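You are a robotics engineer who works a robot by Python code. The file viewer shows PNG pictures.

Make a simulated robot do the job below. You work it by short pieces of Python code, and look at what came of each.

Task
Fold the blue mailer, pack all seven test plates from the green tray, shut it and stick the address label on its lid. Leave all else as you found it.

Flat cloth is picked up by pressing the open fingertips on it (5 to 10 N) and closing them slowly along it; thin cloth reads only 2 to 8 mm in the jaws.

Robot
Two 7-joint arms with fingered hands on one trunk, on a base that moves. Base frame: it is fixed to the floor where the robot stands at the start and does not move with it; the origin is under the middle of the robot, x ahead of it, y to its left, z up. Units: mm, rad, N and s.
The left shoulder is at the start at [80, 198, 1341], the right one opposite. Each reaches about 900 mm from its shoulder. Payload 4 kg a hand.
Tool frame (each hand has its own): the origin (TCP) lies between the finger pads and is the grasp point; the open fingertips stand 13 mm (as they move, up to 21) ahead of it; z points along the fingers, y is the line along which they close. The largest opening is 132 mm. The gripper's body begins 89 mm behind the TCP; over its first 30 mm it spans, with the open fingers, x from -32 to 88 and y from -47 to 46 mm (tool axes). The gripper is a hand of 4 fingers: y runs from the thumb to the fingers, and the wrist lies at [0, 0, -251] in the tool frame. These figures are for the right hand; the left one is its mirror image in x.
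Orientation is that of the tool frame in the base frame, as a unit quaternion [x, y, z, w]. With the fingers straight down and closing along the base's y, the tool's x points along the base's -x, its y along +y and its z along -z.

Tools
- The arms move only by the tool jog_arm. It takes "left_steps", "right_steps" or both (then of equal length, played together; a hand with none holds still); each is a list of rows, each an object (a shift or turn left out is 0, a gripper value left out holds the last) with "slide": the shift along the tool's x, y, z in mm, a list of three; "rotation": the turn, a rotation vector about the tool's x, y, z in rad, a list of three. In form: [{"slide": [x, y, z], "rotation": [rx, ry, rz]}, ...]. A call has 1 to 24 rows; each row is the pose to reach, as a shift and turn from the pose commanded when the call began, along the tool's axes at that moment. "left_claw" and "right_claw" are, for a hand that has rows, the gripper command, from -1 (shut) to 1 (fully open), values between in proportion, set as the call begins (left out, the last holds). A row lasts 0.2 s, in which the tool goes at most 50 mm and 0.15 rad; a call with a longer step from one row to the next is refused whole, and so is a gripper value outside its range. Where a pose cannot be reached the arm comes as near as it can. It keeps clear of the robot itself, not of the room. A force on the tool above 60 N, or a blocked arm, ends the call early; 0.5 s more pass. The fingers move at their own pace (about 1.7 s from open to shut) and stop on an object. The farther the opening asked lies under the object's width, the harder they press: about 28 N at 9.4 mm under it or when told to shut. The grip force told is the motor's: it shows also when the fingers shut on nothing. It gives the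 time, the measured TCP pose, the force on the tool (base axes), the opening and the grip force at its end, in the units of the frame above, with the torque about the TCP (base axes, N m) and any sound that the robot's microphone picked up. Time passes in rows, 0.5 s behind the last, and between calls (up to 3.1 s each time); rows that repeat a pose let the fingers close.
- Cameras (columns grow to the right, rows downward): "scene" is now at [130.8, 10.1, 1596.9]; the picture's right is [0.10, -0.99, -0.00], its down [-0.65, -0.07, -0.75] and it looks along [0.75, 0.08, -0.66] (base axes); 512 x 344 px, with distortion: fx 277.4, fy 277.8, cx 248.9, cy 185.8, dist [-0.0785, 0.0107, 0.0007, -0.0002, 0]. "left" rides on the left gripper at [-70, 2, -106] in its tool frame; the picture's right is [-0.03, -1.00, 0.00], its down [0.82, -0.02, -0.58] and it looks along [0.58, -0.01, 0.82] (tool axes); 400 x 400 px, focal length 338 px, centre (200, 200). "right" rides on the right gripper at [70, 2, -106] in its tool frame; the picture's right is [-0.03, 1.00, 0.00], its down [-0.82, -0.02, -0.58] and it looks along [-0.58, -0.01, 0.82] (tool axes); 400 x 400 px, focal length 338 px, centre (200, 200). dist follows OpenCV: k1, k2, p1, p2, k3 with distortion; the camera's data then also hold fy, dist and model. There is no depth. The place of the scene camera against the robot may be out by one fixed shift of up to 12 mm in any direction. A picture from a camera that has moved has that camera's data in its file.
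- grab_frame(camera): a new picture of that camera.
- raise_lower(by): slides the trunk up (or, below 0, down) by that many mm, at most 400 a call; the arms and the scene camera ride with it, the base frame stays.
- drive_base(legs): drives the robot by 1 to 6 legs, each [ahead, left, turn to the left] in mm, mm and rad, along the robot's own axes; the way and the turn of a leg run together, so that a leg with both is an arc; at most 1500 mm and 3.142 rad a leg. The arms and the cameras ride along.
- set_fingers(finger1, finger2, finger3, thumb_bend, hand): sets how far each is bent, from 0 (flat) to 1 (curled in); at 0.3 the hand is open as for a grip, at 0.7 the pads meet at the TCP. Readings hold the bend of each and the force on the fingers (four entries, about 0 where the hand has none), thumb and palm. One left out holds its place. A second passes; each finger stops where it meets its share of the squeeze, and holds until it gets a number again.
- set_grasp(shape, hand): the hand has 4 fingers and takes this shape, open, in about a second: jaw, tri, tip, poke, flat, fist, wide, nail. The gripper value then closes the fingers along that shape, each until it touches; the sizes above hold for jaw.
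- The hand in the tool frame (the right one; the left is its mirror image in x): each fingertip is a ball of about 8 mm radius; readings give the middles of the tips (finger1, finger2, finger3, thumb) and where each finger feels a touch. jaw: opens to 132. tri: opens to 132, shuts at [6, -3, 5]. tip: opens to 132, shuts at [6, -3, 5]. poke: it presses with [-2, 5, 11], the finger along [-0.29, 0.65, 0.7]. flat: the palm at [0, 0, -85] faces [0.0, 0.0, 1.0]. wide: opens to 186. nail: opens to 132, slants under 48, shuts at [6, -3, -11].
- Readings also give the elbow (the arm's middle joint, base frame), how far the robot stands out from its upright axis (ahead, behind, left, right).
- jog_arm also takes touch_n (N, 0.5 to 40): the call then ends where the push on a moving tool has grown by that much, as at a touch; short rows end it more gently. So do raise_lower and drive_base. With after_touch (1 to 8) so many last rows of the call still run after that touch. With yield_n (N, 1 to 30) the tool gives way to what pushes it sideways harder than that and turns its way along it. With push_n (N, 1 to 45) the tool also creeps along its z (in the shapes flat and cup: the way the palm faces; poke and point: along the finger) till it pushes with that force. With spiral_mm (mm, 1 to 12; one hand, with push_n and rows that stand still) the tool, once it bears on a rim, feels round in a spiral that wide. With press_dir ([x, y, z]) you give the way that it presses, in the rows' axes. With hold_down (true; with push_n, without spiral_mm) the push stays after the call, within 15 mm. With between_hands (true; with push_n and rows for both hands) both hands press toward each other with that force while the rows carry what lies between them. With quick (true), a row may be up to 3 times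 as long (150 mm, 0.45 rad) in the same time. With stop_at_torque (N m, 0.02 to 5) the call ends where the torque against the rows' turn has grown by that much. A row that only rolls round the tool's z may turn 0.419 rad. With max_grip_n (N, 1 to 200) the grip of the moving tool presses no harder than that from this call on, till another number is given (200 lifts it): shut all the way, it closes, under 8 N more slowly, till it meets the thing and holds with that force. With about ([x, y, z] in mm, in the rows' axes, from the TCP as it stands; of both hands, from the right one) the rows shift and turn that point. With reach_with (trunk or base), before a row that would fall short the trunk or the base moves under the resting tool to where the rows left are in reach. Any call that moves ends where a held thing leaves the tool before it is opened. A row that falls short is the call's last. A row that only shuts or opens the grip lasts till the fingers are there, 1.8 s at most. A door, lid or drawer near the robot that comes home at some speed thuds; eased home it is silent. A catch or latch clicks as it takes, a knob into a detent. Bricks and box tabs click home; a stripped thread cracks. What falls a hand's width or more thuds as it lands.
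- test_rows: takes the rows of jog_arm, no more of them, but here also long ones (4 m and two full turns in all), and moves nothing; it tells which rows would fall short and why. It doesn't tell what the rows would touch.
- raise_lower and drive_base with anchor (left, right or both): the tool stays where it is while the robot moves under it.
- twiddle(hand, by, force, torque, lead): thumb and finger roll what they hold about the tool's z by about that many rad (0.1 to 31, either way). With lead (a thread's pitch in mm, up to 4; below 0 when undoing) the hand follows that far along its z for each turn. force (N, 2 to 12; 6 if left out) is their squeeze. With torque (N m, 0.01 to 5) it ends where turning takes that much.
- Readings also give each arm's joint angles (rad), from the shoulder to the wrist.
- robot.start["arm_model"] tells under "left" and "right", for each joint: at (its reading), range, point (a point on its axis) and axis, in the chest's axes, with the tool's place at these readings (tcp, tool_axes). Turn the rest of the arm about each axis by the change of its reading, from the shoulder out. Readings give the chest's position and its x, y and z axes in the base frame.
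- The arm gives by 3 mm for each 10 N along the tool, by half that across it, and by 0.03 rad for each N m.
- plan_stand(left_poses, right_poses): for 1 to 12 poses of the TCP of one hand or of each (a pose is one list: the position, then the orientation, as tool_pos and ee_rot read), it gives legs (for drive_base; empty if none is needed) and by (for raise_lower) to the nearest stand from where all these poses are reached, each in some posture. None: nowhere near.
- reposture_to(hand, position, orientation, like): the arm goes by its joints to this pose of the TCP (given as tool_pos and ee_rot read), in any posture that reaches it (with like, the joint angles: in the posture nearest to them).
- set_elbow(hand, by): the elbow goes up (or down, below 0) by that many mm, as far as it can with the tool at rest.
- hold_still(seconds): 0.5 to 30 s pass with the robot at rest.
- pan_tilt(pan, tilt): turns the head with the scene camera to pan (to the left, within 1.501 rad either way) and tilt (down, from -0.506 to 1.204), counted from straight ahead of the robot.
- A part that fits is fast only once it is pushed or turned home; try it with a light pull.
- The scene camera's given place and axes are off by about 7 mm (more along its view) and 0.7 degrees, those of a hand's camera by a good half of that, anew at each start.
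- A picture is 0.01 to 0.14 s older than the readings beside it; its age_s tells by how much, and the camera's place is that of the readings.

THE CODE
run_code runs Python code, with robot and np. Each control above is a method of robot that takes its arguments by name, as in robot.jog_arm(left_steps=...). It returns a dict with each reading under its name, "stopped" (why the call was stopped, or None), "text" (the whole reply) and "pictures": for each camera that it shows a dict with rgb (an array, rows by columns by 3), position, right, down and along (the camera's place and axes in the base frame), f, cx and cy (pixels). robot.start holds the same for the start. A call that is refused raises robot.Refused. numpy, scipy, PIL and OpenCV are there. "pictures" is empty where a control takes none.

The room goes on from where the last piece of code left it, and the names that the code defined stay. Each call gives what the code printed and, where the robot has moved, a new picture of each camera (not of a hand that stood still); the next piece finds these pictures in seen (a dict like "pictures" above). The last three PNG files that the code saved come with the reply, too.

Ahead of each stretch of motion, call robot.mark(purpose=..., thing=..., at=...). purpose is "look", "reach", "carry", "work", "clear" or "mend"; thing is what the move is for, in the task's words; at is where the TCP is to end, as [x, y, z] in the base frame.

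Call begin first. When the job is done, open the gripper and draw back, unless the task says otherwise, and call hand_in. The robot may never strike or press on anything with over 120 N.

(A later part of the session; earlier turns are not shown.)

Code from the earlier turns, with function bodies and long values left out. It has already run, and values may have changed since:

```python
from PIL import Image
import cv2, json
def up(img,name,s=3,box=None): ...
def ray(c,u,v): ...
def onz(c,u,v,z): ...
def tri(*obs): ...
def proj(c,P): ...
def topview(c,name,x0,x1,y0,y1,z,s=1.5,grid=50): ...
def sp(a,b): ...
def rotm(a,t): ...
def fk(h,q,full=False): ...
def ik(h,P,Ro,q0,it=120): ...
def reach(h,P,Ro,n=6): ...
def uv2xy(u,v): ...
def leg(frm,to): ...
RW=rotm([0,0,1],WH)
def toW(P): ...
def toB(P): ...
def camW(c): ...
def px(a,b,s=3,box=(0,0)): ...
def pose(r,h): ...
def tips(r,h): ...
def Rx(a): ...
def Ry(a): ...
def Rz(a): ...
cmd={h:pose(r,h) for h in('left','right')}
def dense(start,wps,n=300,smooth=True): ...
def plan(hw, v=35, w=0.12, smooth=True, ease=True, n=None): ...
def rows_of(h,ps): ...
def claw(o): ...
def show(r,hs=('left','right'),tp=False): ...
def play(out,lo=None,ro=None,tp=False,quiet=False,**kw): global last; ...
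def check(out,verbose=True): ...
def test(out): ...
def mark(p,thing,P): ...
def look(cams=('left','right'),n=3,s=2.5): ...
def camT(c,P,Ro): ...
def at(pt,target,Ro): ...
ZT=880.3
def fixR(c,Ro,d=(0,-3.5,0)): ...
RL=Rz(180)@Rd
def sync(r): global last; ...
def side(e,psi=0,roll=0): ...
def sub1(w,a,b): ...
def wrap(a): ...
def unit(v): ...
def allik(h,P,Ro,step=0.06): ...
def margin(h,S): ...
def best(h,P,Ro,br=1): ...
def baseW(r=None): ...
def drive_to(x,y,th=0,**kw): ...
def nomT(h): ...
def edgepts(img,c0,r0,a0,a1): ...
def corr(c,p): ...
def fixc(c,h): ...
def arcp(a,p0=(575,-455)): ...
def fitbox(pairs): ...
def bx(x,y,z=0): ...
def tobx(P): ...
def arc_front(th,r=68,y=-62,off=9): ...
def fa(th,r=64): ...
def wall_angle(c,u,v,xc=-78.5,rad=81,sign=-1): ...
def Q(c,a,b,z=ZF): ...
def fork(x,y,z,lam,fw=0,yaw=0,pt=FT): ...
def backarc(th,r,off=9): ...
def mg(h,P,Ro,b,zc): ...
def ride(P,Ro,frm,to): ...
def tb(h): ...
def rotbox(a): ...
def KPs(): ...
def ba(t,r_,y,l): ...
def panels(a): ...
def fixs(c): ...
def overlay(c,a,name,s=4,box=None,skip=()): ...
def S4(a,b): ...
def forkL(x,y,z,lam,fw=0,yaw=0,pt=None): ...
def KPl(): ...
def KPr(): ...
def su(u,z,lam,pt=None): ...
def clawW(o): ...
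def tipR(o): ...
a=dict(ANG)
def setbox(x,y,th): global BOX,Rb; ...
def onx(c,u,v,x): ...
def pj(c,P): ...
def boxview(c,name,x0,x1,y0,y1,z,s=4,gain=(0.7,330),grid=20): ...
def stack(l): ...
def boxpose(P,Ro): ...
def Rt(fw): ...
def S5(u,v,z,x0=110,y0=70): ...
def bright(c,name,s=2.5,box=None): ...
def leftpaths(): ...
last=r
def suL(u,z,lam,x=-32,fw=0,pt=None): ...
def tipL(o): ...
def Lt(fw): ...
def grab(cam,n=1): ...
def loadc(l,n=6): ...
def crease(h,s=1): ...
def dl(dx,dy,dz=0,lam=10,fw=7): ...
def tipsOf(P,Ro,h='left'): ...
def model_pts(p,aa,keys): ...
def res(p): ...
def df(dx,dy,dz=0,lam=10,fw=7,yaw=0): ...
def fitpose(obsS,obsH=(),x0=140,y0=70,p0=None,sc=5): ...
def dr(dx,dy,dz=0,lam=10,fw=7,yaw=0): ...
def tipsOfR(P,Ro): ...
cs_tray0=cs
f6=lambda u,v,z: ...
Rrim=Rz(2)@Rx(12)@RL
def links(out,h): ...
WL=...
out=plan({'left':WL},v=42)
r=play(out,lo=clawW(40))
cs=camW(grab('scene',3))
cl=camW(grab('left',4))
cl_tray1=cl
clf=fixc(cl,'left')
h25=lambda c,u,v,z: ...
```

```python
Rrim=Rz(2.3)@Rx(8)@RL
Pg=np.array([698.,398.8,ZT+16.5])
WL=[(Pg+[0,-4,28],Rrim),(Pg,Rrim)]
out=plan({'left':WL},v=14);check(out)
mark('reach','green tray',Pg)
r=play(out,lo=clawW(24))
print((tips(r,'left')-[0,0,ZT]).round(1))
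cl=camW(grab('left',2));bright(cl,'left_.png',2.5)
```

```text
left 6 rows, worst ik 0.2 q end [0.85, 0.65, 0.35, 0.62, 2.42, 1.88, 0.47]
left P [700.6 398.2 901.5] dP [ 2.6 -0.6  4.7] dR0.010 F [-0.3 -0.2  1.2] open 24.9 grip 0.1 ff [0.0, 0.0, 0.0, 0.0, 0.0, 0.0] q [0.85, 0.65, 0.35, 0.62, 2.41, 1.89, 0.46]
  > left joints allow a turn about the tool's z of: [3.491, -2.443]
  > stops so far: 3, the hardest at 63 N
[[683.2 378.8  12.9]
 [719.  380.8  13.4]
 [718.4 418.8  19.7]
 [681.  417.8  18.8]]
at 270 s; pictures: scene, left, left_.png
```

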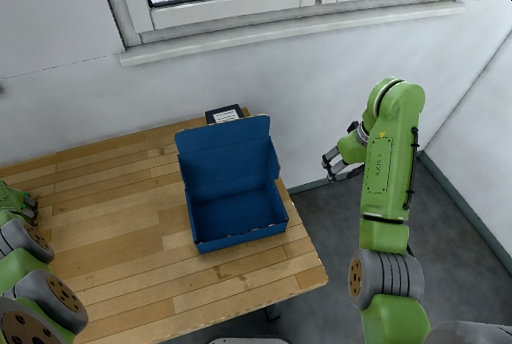

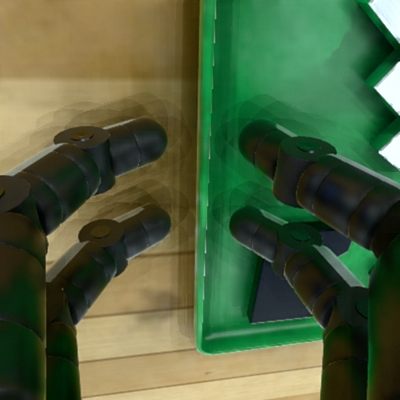

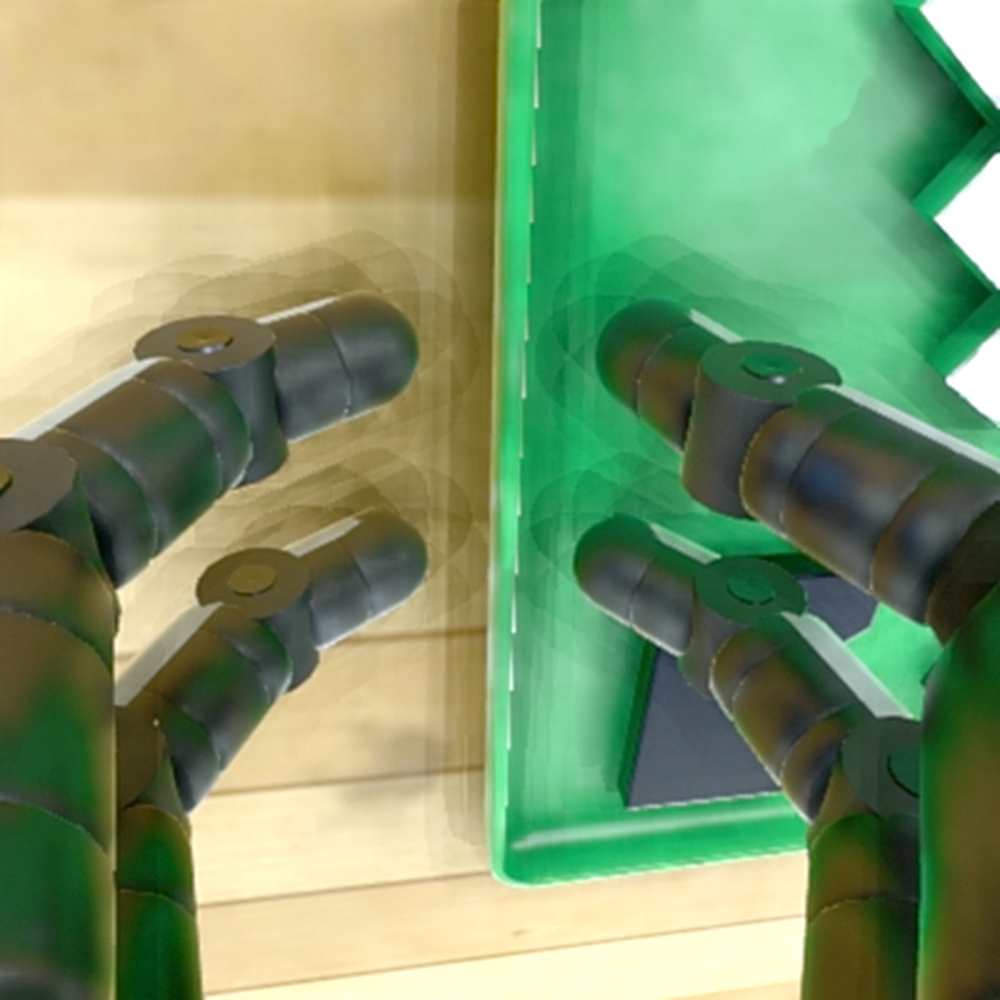

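```python
c1_=fixc(cl_tray1,'left');c2_=fixc(cl,'left');cl_tray2=cl
o25=lambda c,u,v:(c,u/2.5-.5,v/2.5-.5)
for nm,p,q in (('rim corner',(566,691),(520,886)),('white notch',(872,122),(918,207)),('white notch2',(885,245),(945,378)),('black back corner',(655,615),(627,807))):
    x,e=tri(o25(c1_,*p),o25(c2_,*q));print(nm,(x-[0,0,ZT]).round(1),e)
for z in (12,16,20,24): print(z,h25(c1_,582,300,z).round(1),h25(c2_,528,260,z).round(1),h25(c1_,800,660,z).round(1),h25(c2_,790,852,z).round(1))
```

```text
rim corner [820.7 409.7  10.7] [0.7, 0.7]
white notch [673.2 483.1 -27.2] [1.8, 1.8]
white notch2 [696.  480.4  -2.8] [0.5, 0.5]
black back corner [794.2 432.5  10.8] [1.1, 1.1]
12 [701.4 401.5 892.3] [669.6 399.6 892.3] [819.5 484.9 892.3] [816.6 475.6 892.3]
16 [699.8 400.2 896.3] [668.2 398.8 896.3] [815.  481.4 896.3] [809.7 471.9 896.3]
20 [698.2 398.8 900.3] [666.8 398.  900.3] [810.5 478.  900.3] [802.9 468.3 900.3]
24 [696.6 397.4 904.3] [665.4 397.1 904.3] [805.9 474.5 904.3] [796.  464.6 904.3]
at 270 s; pictures: none, as the robot has not moved
```

```python
P=cmd['left'][0]+[0,1.0,-5.3]
mark('work','green tray',P)
out=plan({'left':[(P,Rrim)]},n=3,ease=False);out['left']+= [out['left'][-1]]*2
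r=play(out,lo=0,max_grip_n=14)
print((tips(r,'left')-[0,0,ZT]).round(1))
cl=camW(grab('left',2));bright(cl,'left_.png',2.5)
```

```text
left P [700.3 399.5 896.7] dP [ 2.3 -0.3  5.2] dR0.013 F [-0.7  1.6  3.3] open 0.7 grip 7.4 ff [0.6, 0.4, 4.6, 0.0, 0.5, 0.1] q [0.85, 0.66, 0.33, 0.61, 2.41, 1.87, 0.48]
  > left_touch: [[-18.2, 1.9, 6.7], [19.0, 2.0, 6.6], [18.6, -5.9, 11.7], [-19.3, -1.2, 4.4]]
  > left joints allow a turn about the tool's z of: [3.491, -2.443]
  > stops so far: 3, the hardest at 63 N
[[682.2 390.8   9.3]
 [718.8 391.6  10.6]
 [718.2 408.3  12.3]
 [680.9 408.9  13. ]]
at 271 s; pictures: scene, left, left_.png
```

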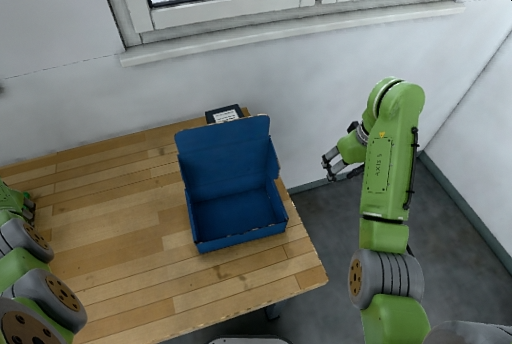

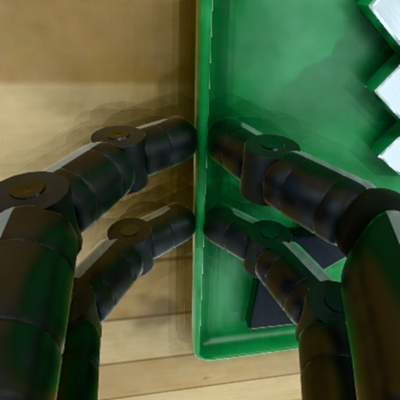

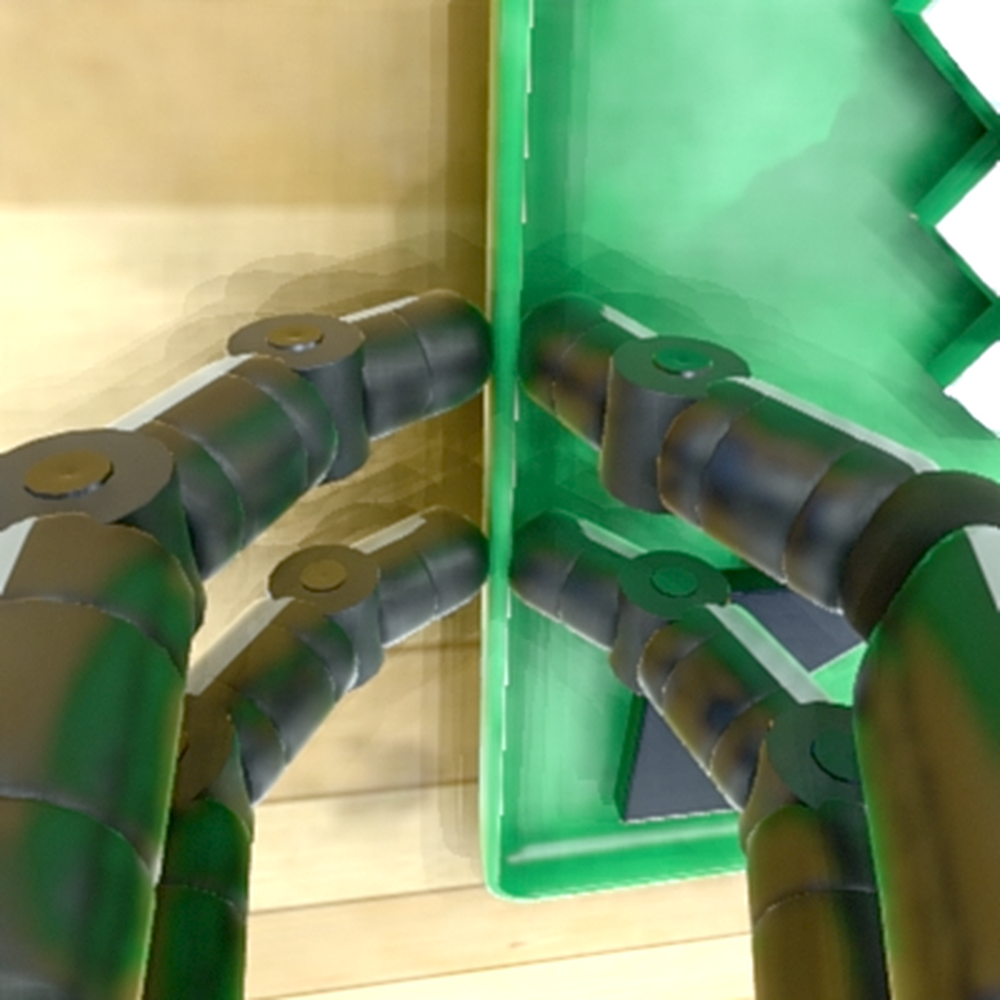

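```python
TRAY0=pose(last,'left');print(TRAY0[0])
P0=cmd['left'][0].copy()
Pe=P0+[4,-388,1.5]
out=plan({'left':[(Pe,Rz(1.5)@Rx(8)@RL)]},v=22);check(out);t=test(out)
mark('carry','green tray',Pe)
r=play(out,push_n=3)
print((tips(r,'left')-[0,0,ZT]).round(1))
cs=camW(grab('scene',4));bright(cs,'scene_.png',5,(0,130,200,330))
cl=camW(grab('left',2));bright(cl,'left_.png',2.5)
```

```text
[700.3 399.5 896.7]
left 19 rows, worst ik 0.2 q end [0.12, 0.28, 0.57, 0.92, 2.19, 2.25, 0.95]
every row is in reach
left fingertips at the last pose, as now bent (base frame): [[855.0, 12.0, 889.0], [863.0, -23.0, 890.0], [880.0, -19.0, 892.0], [871.0, 17.0, 892.0]]
left P [703.1  11.7 897. ] dP [0. 0. 0.] dR0.000 F [1.1 5.7 9.2] open 0.4 grip 14.0 ff [12.0, 11.1, 17.3, 0.1, 22.0, 0.0] q [0.12, 0.29, 0.56, 0.94, 2.17, 2.27, 0.93]
  > left_touch: [[-18.1, 2.2, 5.6], [18.5, 0.7, 5.1], [17.7, -2.9, 6.2], [-18.4, -4.3, 6.9]]
  > left joints allow a turn about the tool's z of: [4.189, -2.094]
  > stops so far: 3, the hardest at 63 N
[[685.3   5.2  11.3]
 [720.6   7.2  10.7]
 [721.5  20.   13.8]
 [683.6  18.9  12.1]]
at 276 s; pictures: scene, left, scene_.png, left_.png
```

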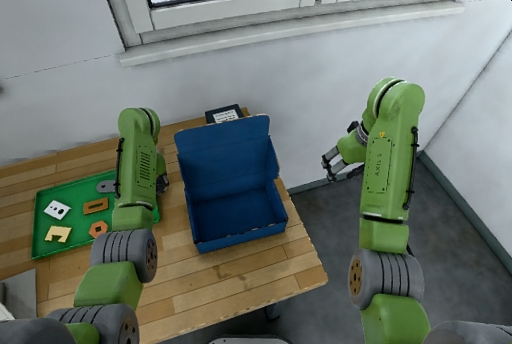

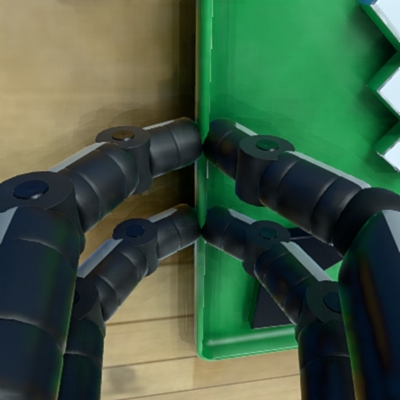

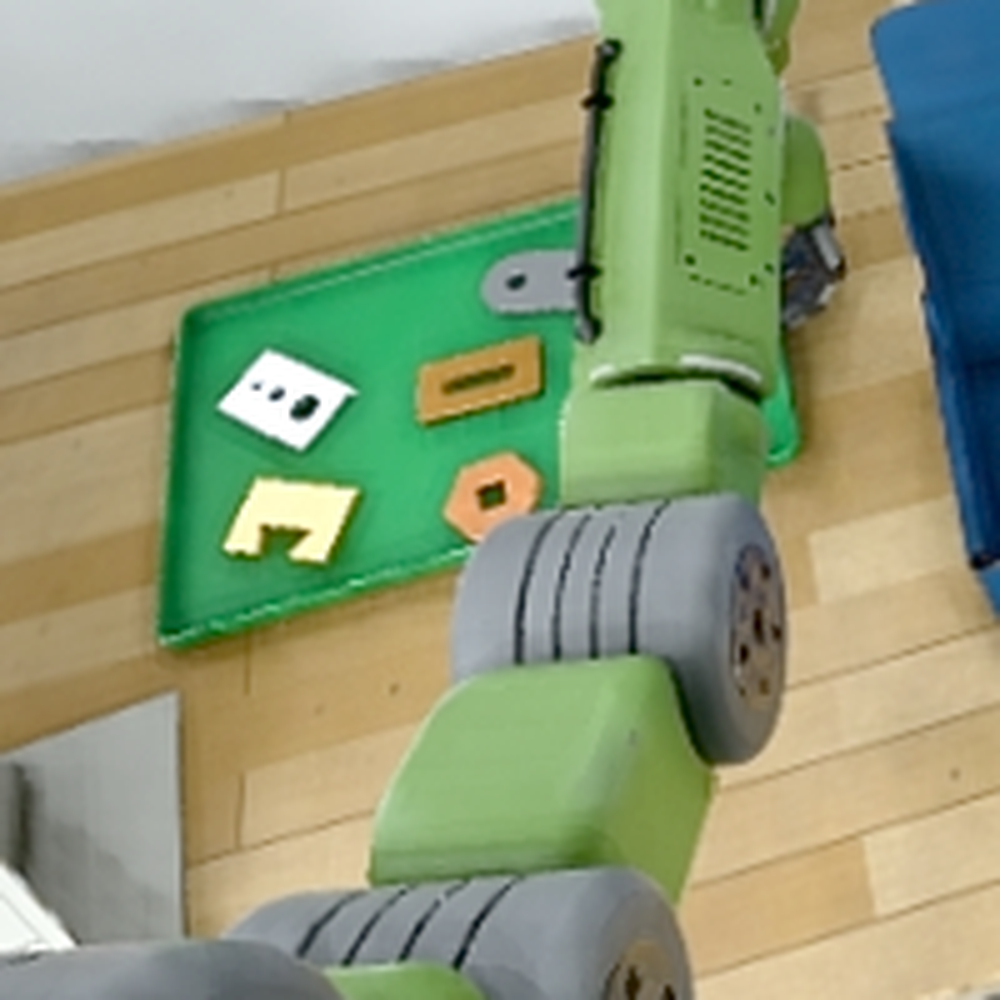

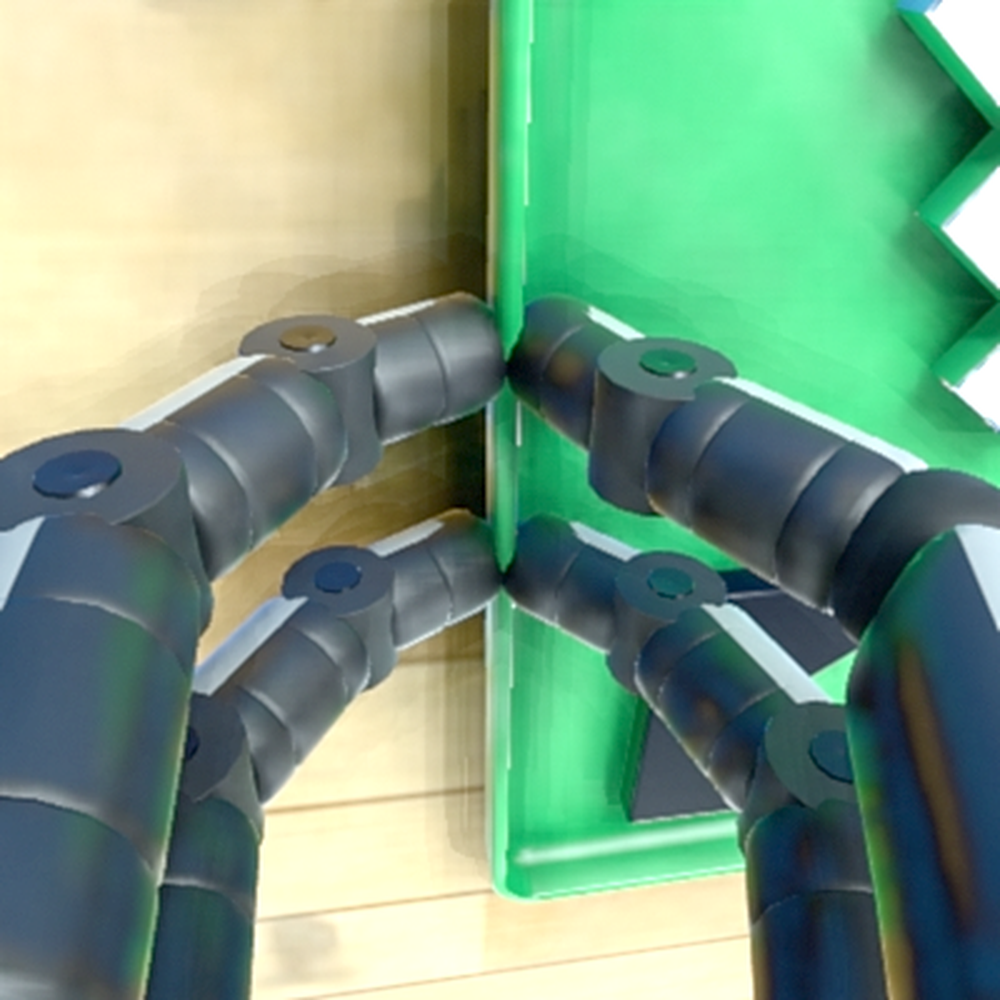

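```python
cs_tray1=cs;cl_tray3=cl
def tv(c,x0,x1,y0,y1,z,s=3,name=None,grid=20,gam=0.75,shift=(0,0)):
    xs=np.arange(x1,x0,-1/s);ys=np.arange(y1,y0,-1/s)
    X,Y=np.meshgrid(xs,ys,indexing='ij')
    Pw=np.stack([X.ravel()-shift[0],Y.ravel()-shift[1],np.full(X.size,ZT+z)],1)
    uv=proj(c,Pw).astype(np.float32)
    ok=((Pw-c['position'])@c['along']>5)
    uv[~ok]=-10
    im=cv2.remap(np.asarray(c['rgb']).astype(np.uint8),uv[:,0].reshape(X.shape),uv[:,1].reshape(X.shape),cv2.INTER_CUBIC)
    im=np.clip((im/255.)**gam*280,0,255).astype(np.uint8);im=np.ascontiguousarray(im)
    if grid:
        for x in np.arange(np.ceil(x0/grid)*grid,x1,grid):
            v=int(round((x1-x)*s));cv2.putText(im,'%d'%x,(2,v+4),0,0.4,(255,0,0),1,cv2.LINE_AA)
            for y in np.arange(np.ceil(y0/grid)*grid,y1,grid):
                cv2.circle(im,(int(round((y1-y)*s)),v),1,(255,0,0),-1)
        for y in np.arange(np.ceil(y0/grid)*grid,y1,grid): cv2.putText(im,'%d'%y,(int((y1-y)*s)-12,12),0,0.4,(255,0,0),1,cv2.LINE_AA)
    if name: Image.fromarray(im).save(name)
    return im
tv(cs,570,840,-10,400,11,3,'tv.png')
tv(fixc(cl_tray1,'left'),600,840,-10,200,11,4,'tv2.png',shift=(3,-388))
tv(cs_tray0,600,840,-10,200,11,4,'tv3.png',shift=(3,-388));
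```

```text
at 276 s; pictures: tv.png, tv2.png, tv3.png
```

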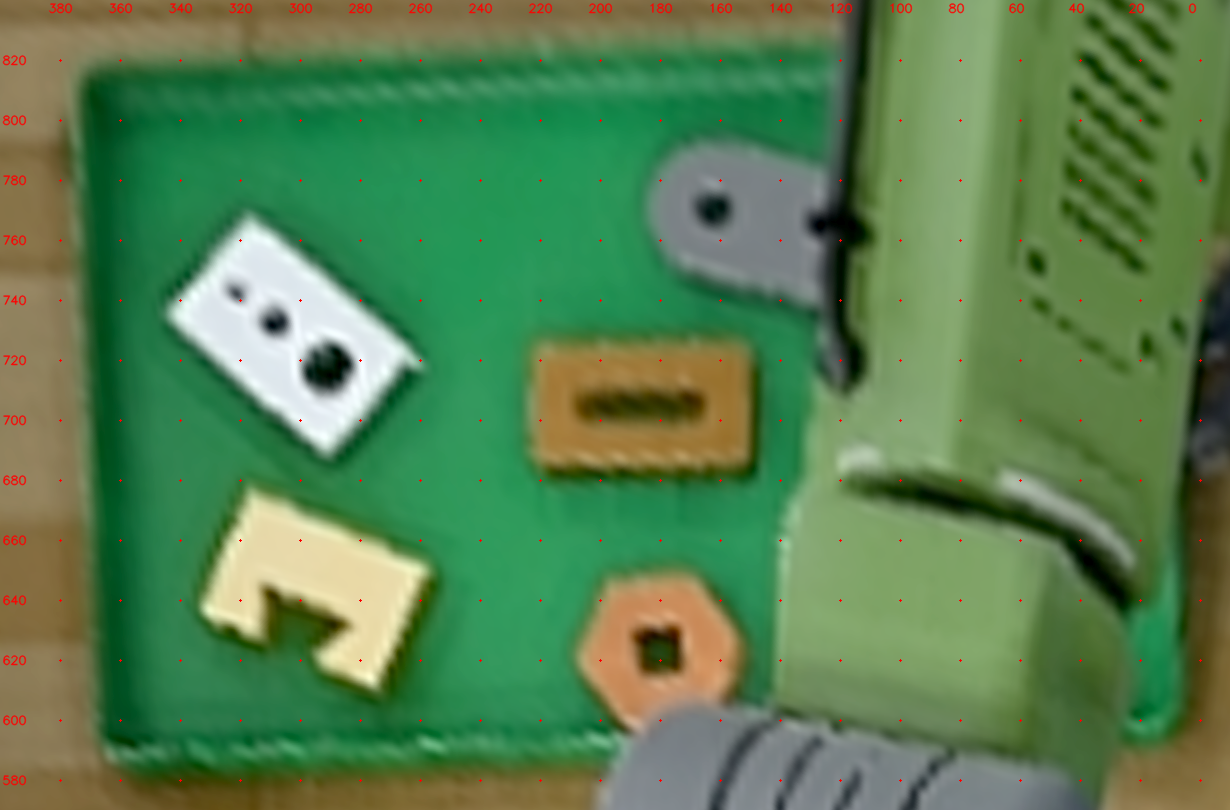

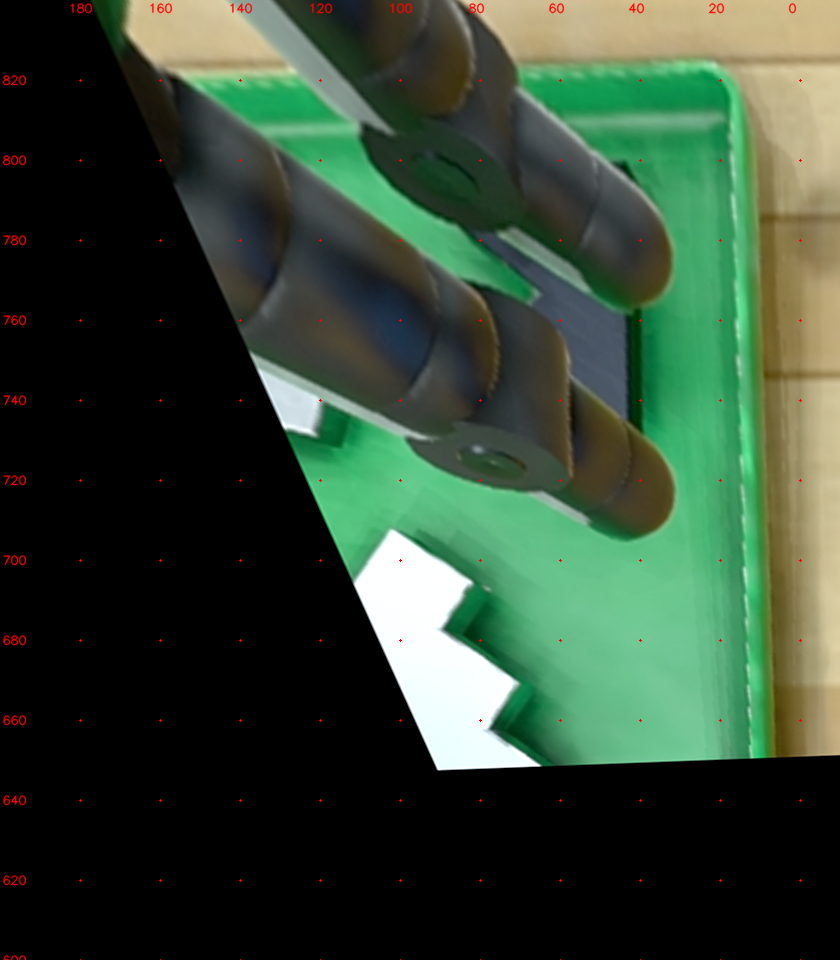

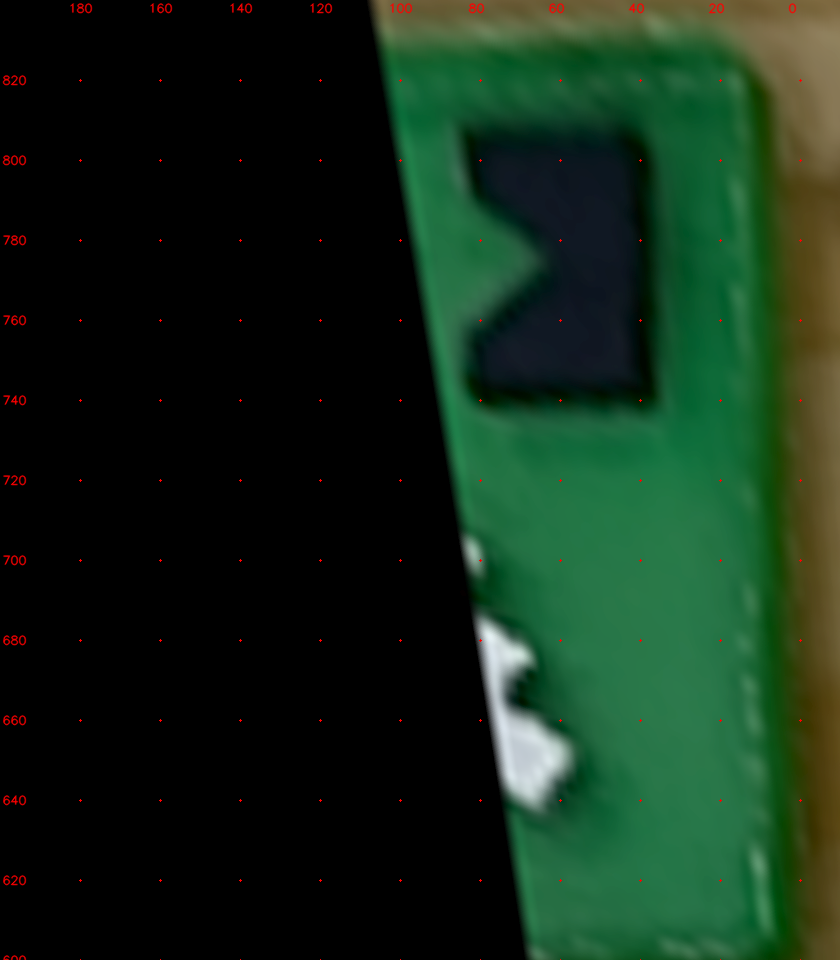

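```python
Pm,Rm=pose(last,'left');cmd['left']=(Pm-[0,0,4.5],Rm)
def RLy(psi): return Rz(psi)@RL
pre=np.array([767.,62.5,ZT+44])
o1=plan({'left':[(Pm,Rm)]},n=2,ease=False)['left']
cm=cmd['left'];cmd['left']=o1[-1]
o2=plan({'left':[(Pm+[2,2,26],Rz(1.5)@Rx(6)@RL),(pre,RLy(0.5))]},v=22)['left']
cmd['left']=cm
out={'left':o1+o2};check(out)
mark('reach','black test plate',np.array([767,62.5,ZT+16]))
r=play(out,lo=clawW(52))
cl=camW(grab('left',3));bright(cl,'left_.png',2.5)
tv(fixc(cl,'left'),700,830,0,130,11,6,'tv.png',grid=10);
cs=camW(grab('scene',3))
```

```text
left 8 rows, worst ik 0.0 q end [0.3, 0.57, 0.41, 0.76, 2.39, 2.16, 0.84]
left P [767.4  61.9 921.7] dP [ 0.4 -0.6 -2.6] dR0.014 F [ 0.1 -0.2  0.7] open 51.2 grip 0.1 ff [0.1, 0.1, 0.0, 0.0, 0.0, 0.0] q [0.3, 0.58, 0.41, 0.76, 2.39, 2.18, 0.83]
  > left joints allow a turn about the tool's z of: [4.014, -2.094]
  > stops so far: 3, the hardest at 63 N
at 278 s; pictures: scene, left, left_.png, tv.png
```

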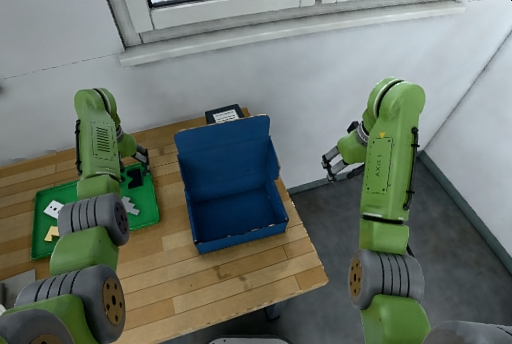

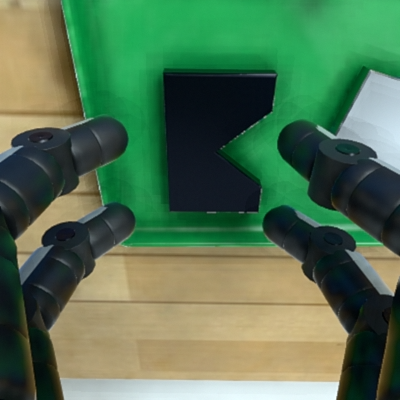

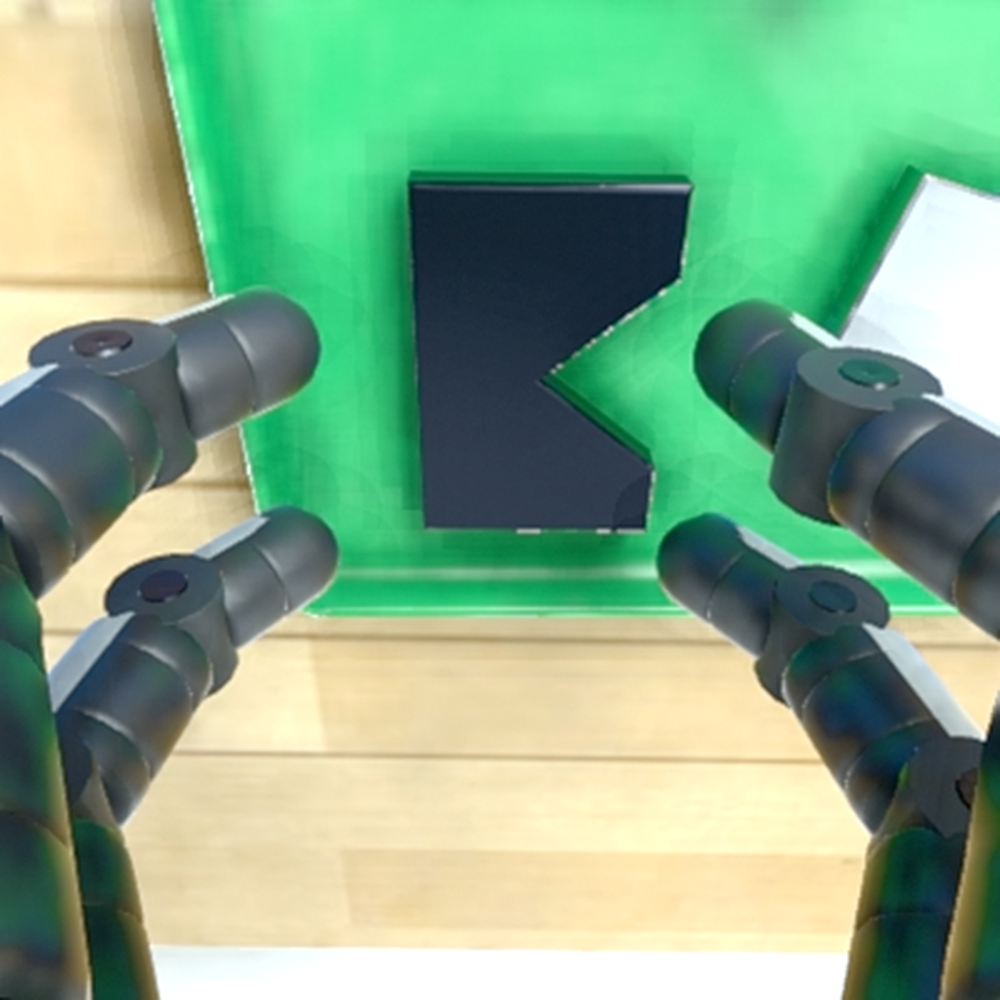

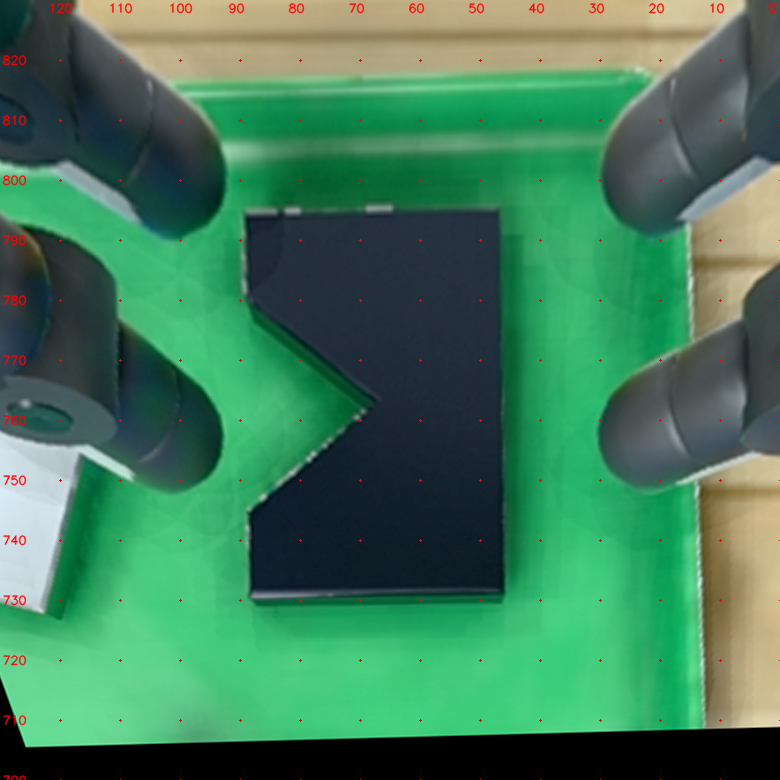

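```python
def descend(xy,psi,thing,z=13.0,op=None):
    Pm,Rm=pose(last,'left');d=Pm-cmd['left'][0]
    T=np.array([xy[0]-d[0],xy[1]-d[1],ZT+z-min(d[2],0)*0])
    z0=cmd['left'][0][2]
    mark('reach',thing,np.array([xy[0],xy[1],ZT+16]))
    out=plan({'left':[(np.r_[T[:2],max(z0-12,ZT+30)],RLy(psi)),(T-[0,0,3],RLy(psi))]},v=5,w=0.03,ease=False)
    r=play(out,lo=None if op is None else clawW(op),touch_n=2.5)
    print('tips',(tips(r,'left')-[0,0,ZT]).round(1).tolist());return r
def shut(thing,grip=12):
    mark('work',thing,cmd['left'][0])
    r=play({'left':[cmd['left']]*3},lo=0,max_grip_n=grip,push_n=2)
    print('tips',(tips(r,'left')-[0,0,ZT]).round(1).tolist());return r
r=descend((763,67.7),0.6,'black test plate')
cl=camW(grab('left',2));bright(cl,'left_.png',2.5)
tv(fixc(cl,'left'),700,830,0,130,11,6,'tv.png',grid=10);
```

```text
STOPPED: stopped in row 8 (left hand): the force on the tool changed by as much as was asked; the commanded pose now lies on the row's line, as far along as the tool got
left P [763.7  66.6 899.3] dP [0. 0. 0.] dR0.000 F [ 0.9 -1.2  0.5] open 51.5 grip 0.1 ff [0.1, 0.0, 1.0, 0.1, 0.1, 0.1] q [0.31, 0.56, 0.37, 0.77, 2.43, 2.11, 0.86]
  > left_touch: [-, -, [22.2, -33.8, 15.3], -]
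  > left joints allow a turn about the tool's z of: [4.014, -2.094]
  > stops so far: 3, the hardest at 63 N
  > stopped in row 8 (left hand): the force on the tool changed by as much as was asked; the commanded pose now lies on the row's line, as far along as the tool got
tips [[746.5, 32.5, 13.9], [781.6, 32.6, 13.7], [781.6, 100.1, 13.6], [745.1, 100.2, 13.6]]
at 280 s; pictures: scene, left, left_.png, tv.png
```

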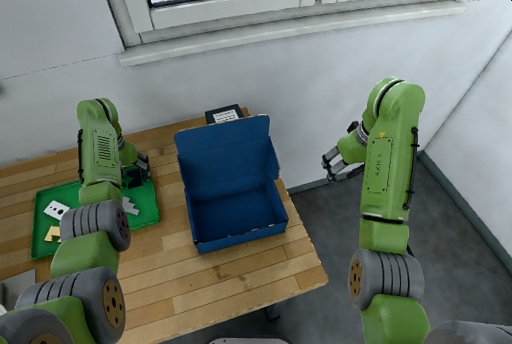

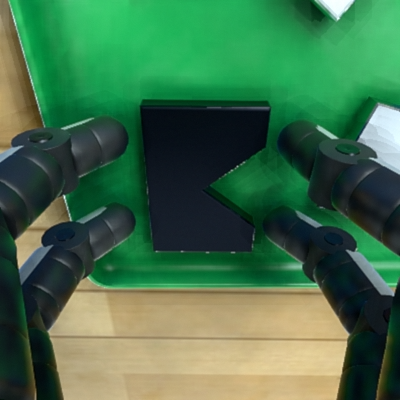

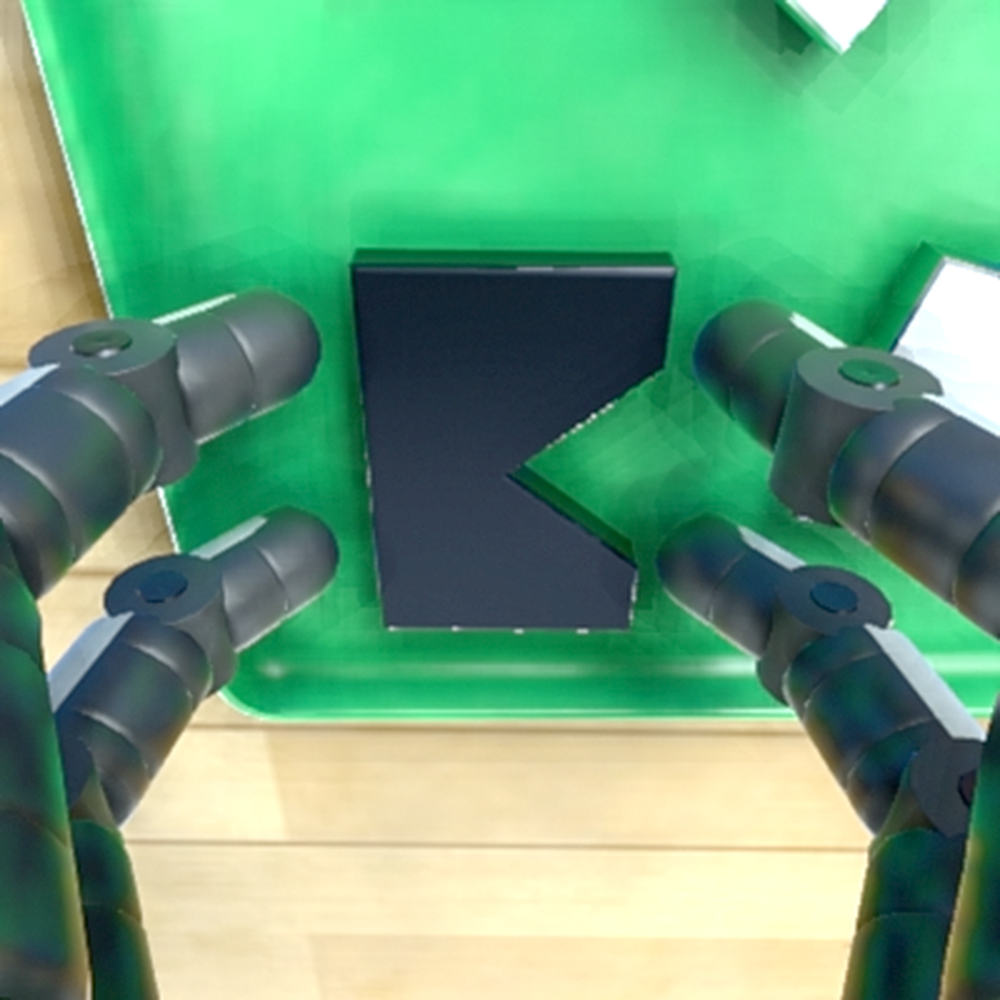

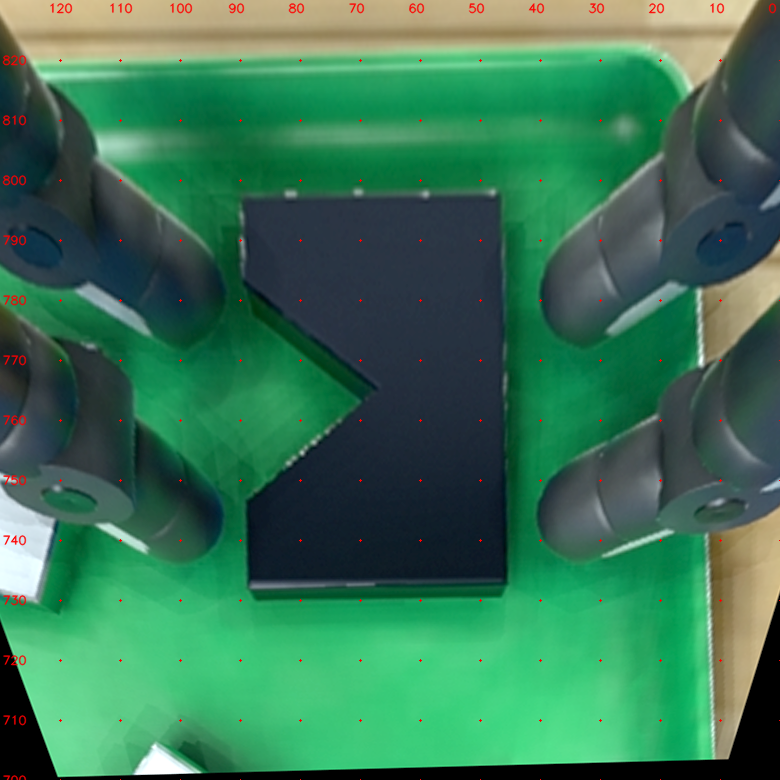

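```python
r=shut('black test plate')
cl=camW(grab('left',2));bright(cl,'left_.png',2.5)
print(r['text'])
```

```text
left P [763.1  65.8 902.5] dP [0. 0. 0.] dR0.000 F [-0.1 -0.5  3.5] open 33.1 grip 11.6 ff [10.1, 9.5, 10.1, 0.0, 9.9, 0.0] q [0.31, 0.56, 0.38, 0.77, 2.42, 2.12, 0.86]
  > left_touch: [[-19.3, 20.2, 13.9], [19.9, 18.8, 12.7], [22.7, -23.5, 13.2], [-22.0, -24.2, 11.7]]
  > left joints allow a turn about the tool's z of: [4.014, -2.094]
  > stops so far: 3, the hardest at 63 N
tips [[744.4, 44.3, 18.4], [781.0, 44.3, 18.3], [780.4, 90.7, 18.3], [743.3, 87.4, 18.3]]
time: 281.5
left_tool_pos: [934.3, -49.1, 902.5]
left_ee_rot: [0.786, -0.618, -0.004, 0.001]
left_force: [-0.5, 0.0, 3.5]
left_mean force: [-0.13, 0.39, 5.28]
left_moment: [-0.03, 0.0, 0.02]
left_opening: 33.1
left_gripper_force: 11.6
left_shape: wide
left_bend: [0.62, 0.62, 0.6, 0.6]
left_finger forces: [10.1, 9.5, 10.1, 0.0, 9.9, 0.0]
left_fingertips: [[-18.8, 21.4, 4.0], [17.8, 21.6, 4.0], [17.5, -24.8, 3.7], [-19.6, -21.7, 3.9]]
left_touch: [[-19.3, 20.2, 13.9], [19.9, 18.8, 12.7], [22.7, -23.5, 13.2], [-22.0, -24.2, 11.7]]
left_joint angles: [0.309, 0.56, 0.375, 0.771, 2.424, 2.117, 0.859]
left_elbow: [870.3, 251.1, 1150.0]
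right_tool_pos: [349.0, 67.4, 1030.5]
right_ee_rot: [0.639, 0.764, -0.024, 0.086]
right_force: [-0.7, 0.9, 0.9]
right_mean force: [-0.02, -0.08, -0.17]
right_moment: [0.01, -0.02, 0.01]
right_opening: 29.9
right_gripper_force: 0.1
right_shape: wide
right_bend: [0.61, 0.61, 0.61, 0.61]
right_finger forces: [0.0, 0.0, 0.0, 0.0, 0.0, 0.0]
right_fingertips: [[17.9, 23.0, 4.9], [-17.2, 23.3, 5.0], [-18.9, -23.3, 4.5], [18.0, -23.0, 5.6]]
right_joint angles: [0.141, -0.061, 1.103, 1.105, 2.117, 2.726, 0.068]
right_elbow: [383.7, 373.2, 1140.9]
left joints allow a turn about the tool's z of: [4.014, -2.094]
trunk travel left (down, up): [-772.0, 68.0]
robot x, y, heading: [622.9, 586.0, -1.654]
stands out: [670.0, 275.0, 433.0, 309.0]
chest position: [622.8, 583.9, 1362.9]
chest axes: [[-0.083, -0.9965, -0.0025], [0.9966, -0.083, -0.0001], [-0.0001, -0.0025, 1.0]]
head pan, tilt: [0.0, 0.979]
stops so far: 3, the hardest at 63 N
at 282 s; pictures: scene, left, left_.png
```

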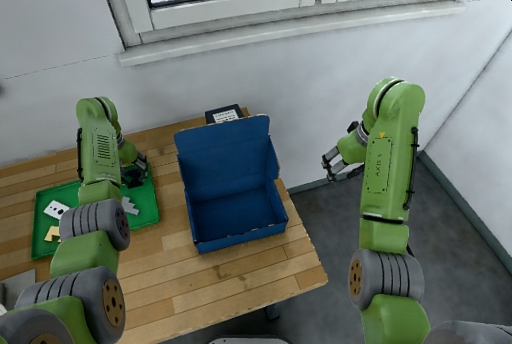

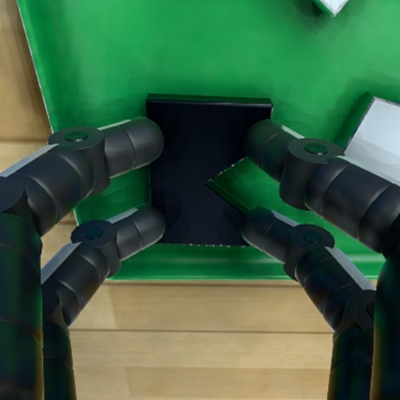

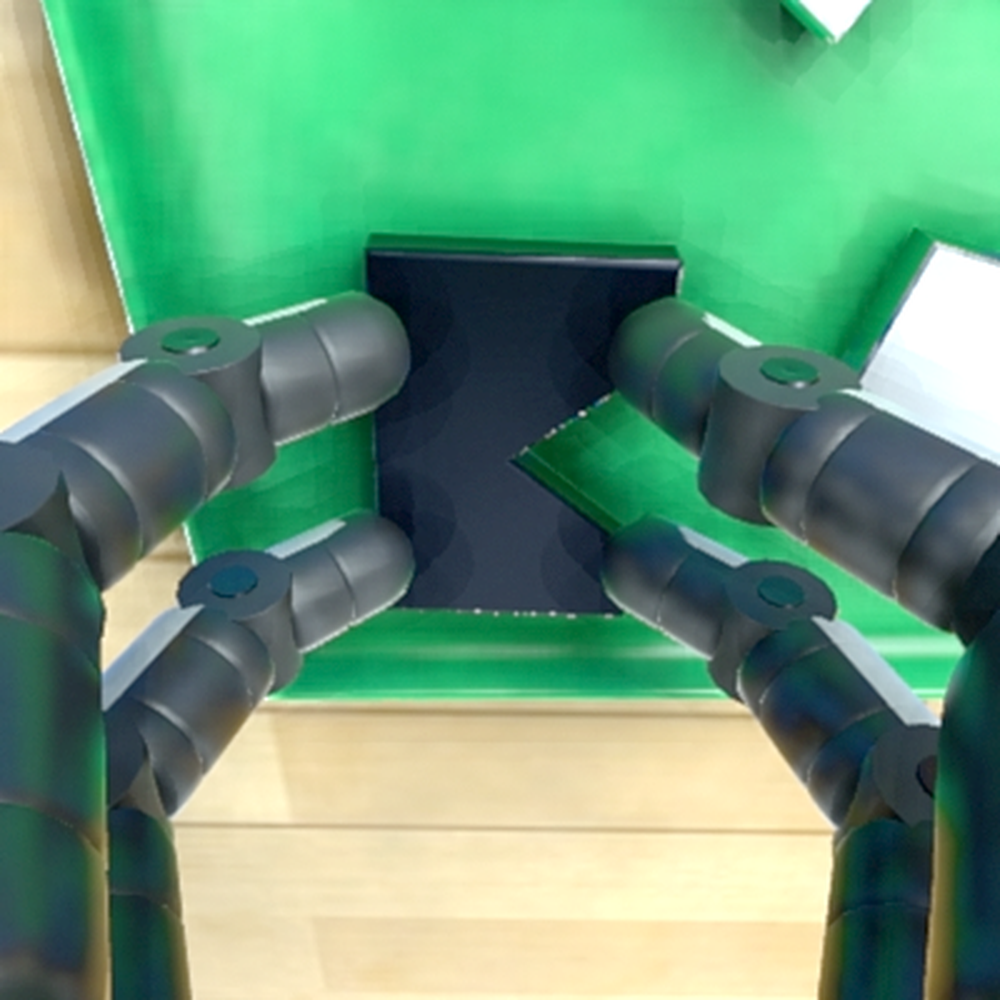

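```python
Pm,Rm=pose(last,'left')
mark('carry','black test plate',bx(-20,-36,20))
out=plan({'left':[(Pm+[0,0,26],Rm)]},v=8)
r=play(out)
print('tips',(tips(r,'left')-[0,0,ZT]).round(1).tolist(),r['left_fingertips'])
cl2=camW(grab('left',2));bright(cl2,'left_.png',2.5)
cs=camW(grab('scene',4));overlay(cs,a,'ov.png',5,(130,70,330,270))
```

```text
left P [763.1  66.7 926.1] dP [-0.   0.8 -2.4] dR0.003 F [ 0.2 -0.  -1.8] open 33.4 grip 11.8 ff [9.6, 8.7, 9.9, 0.0, 8.9, 0.1] q [0.31, 0.54, 0.44, 0.78, 2.36, 2.22, 0.8]
  > left_touch: [[-18.9, 19.9, 14.0], [20.7, 20.0, 12.8], [21.9, -23.1, 12.9], [-22.0, -24.6, 12.0]]
  > left joints allow a turn about the tool's z of: [4.014, -2.269]
  > stops so far: 3, the hardest at 63 N
tips [[744.4, 45.1, 42.1], [781.0, 45.2, 41.8], [780.3, 91.6, 41.8], [743.3, 88.2, 41.9]] [[-18.8, 21.4, 4.0], [17.8, 21.6, 4.0], [17.5, -24.8, 3.7], [-19.6, -21.7, 3.9]]
at 283 s; pictures: scene, left, left_.png, ov.png
```

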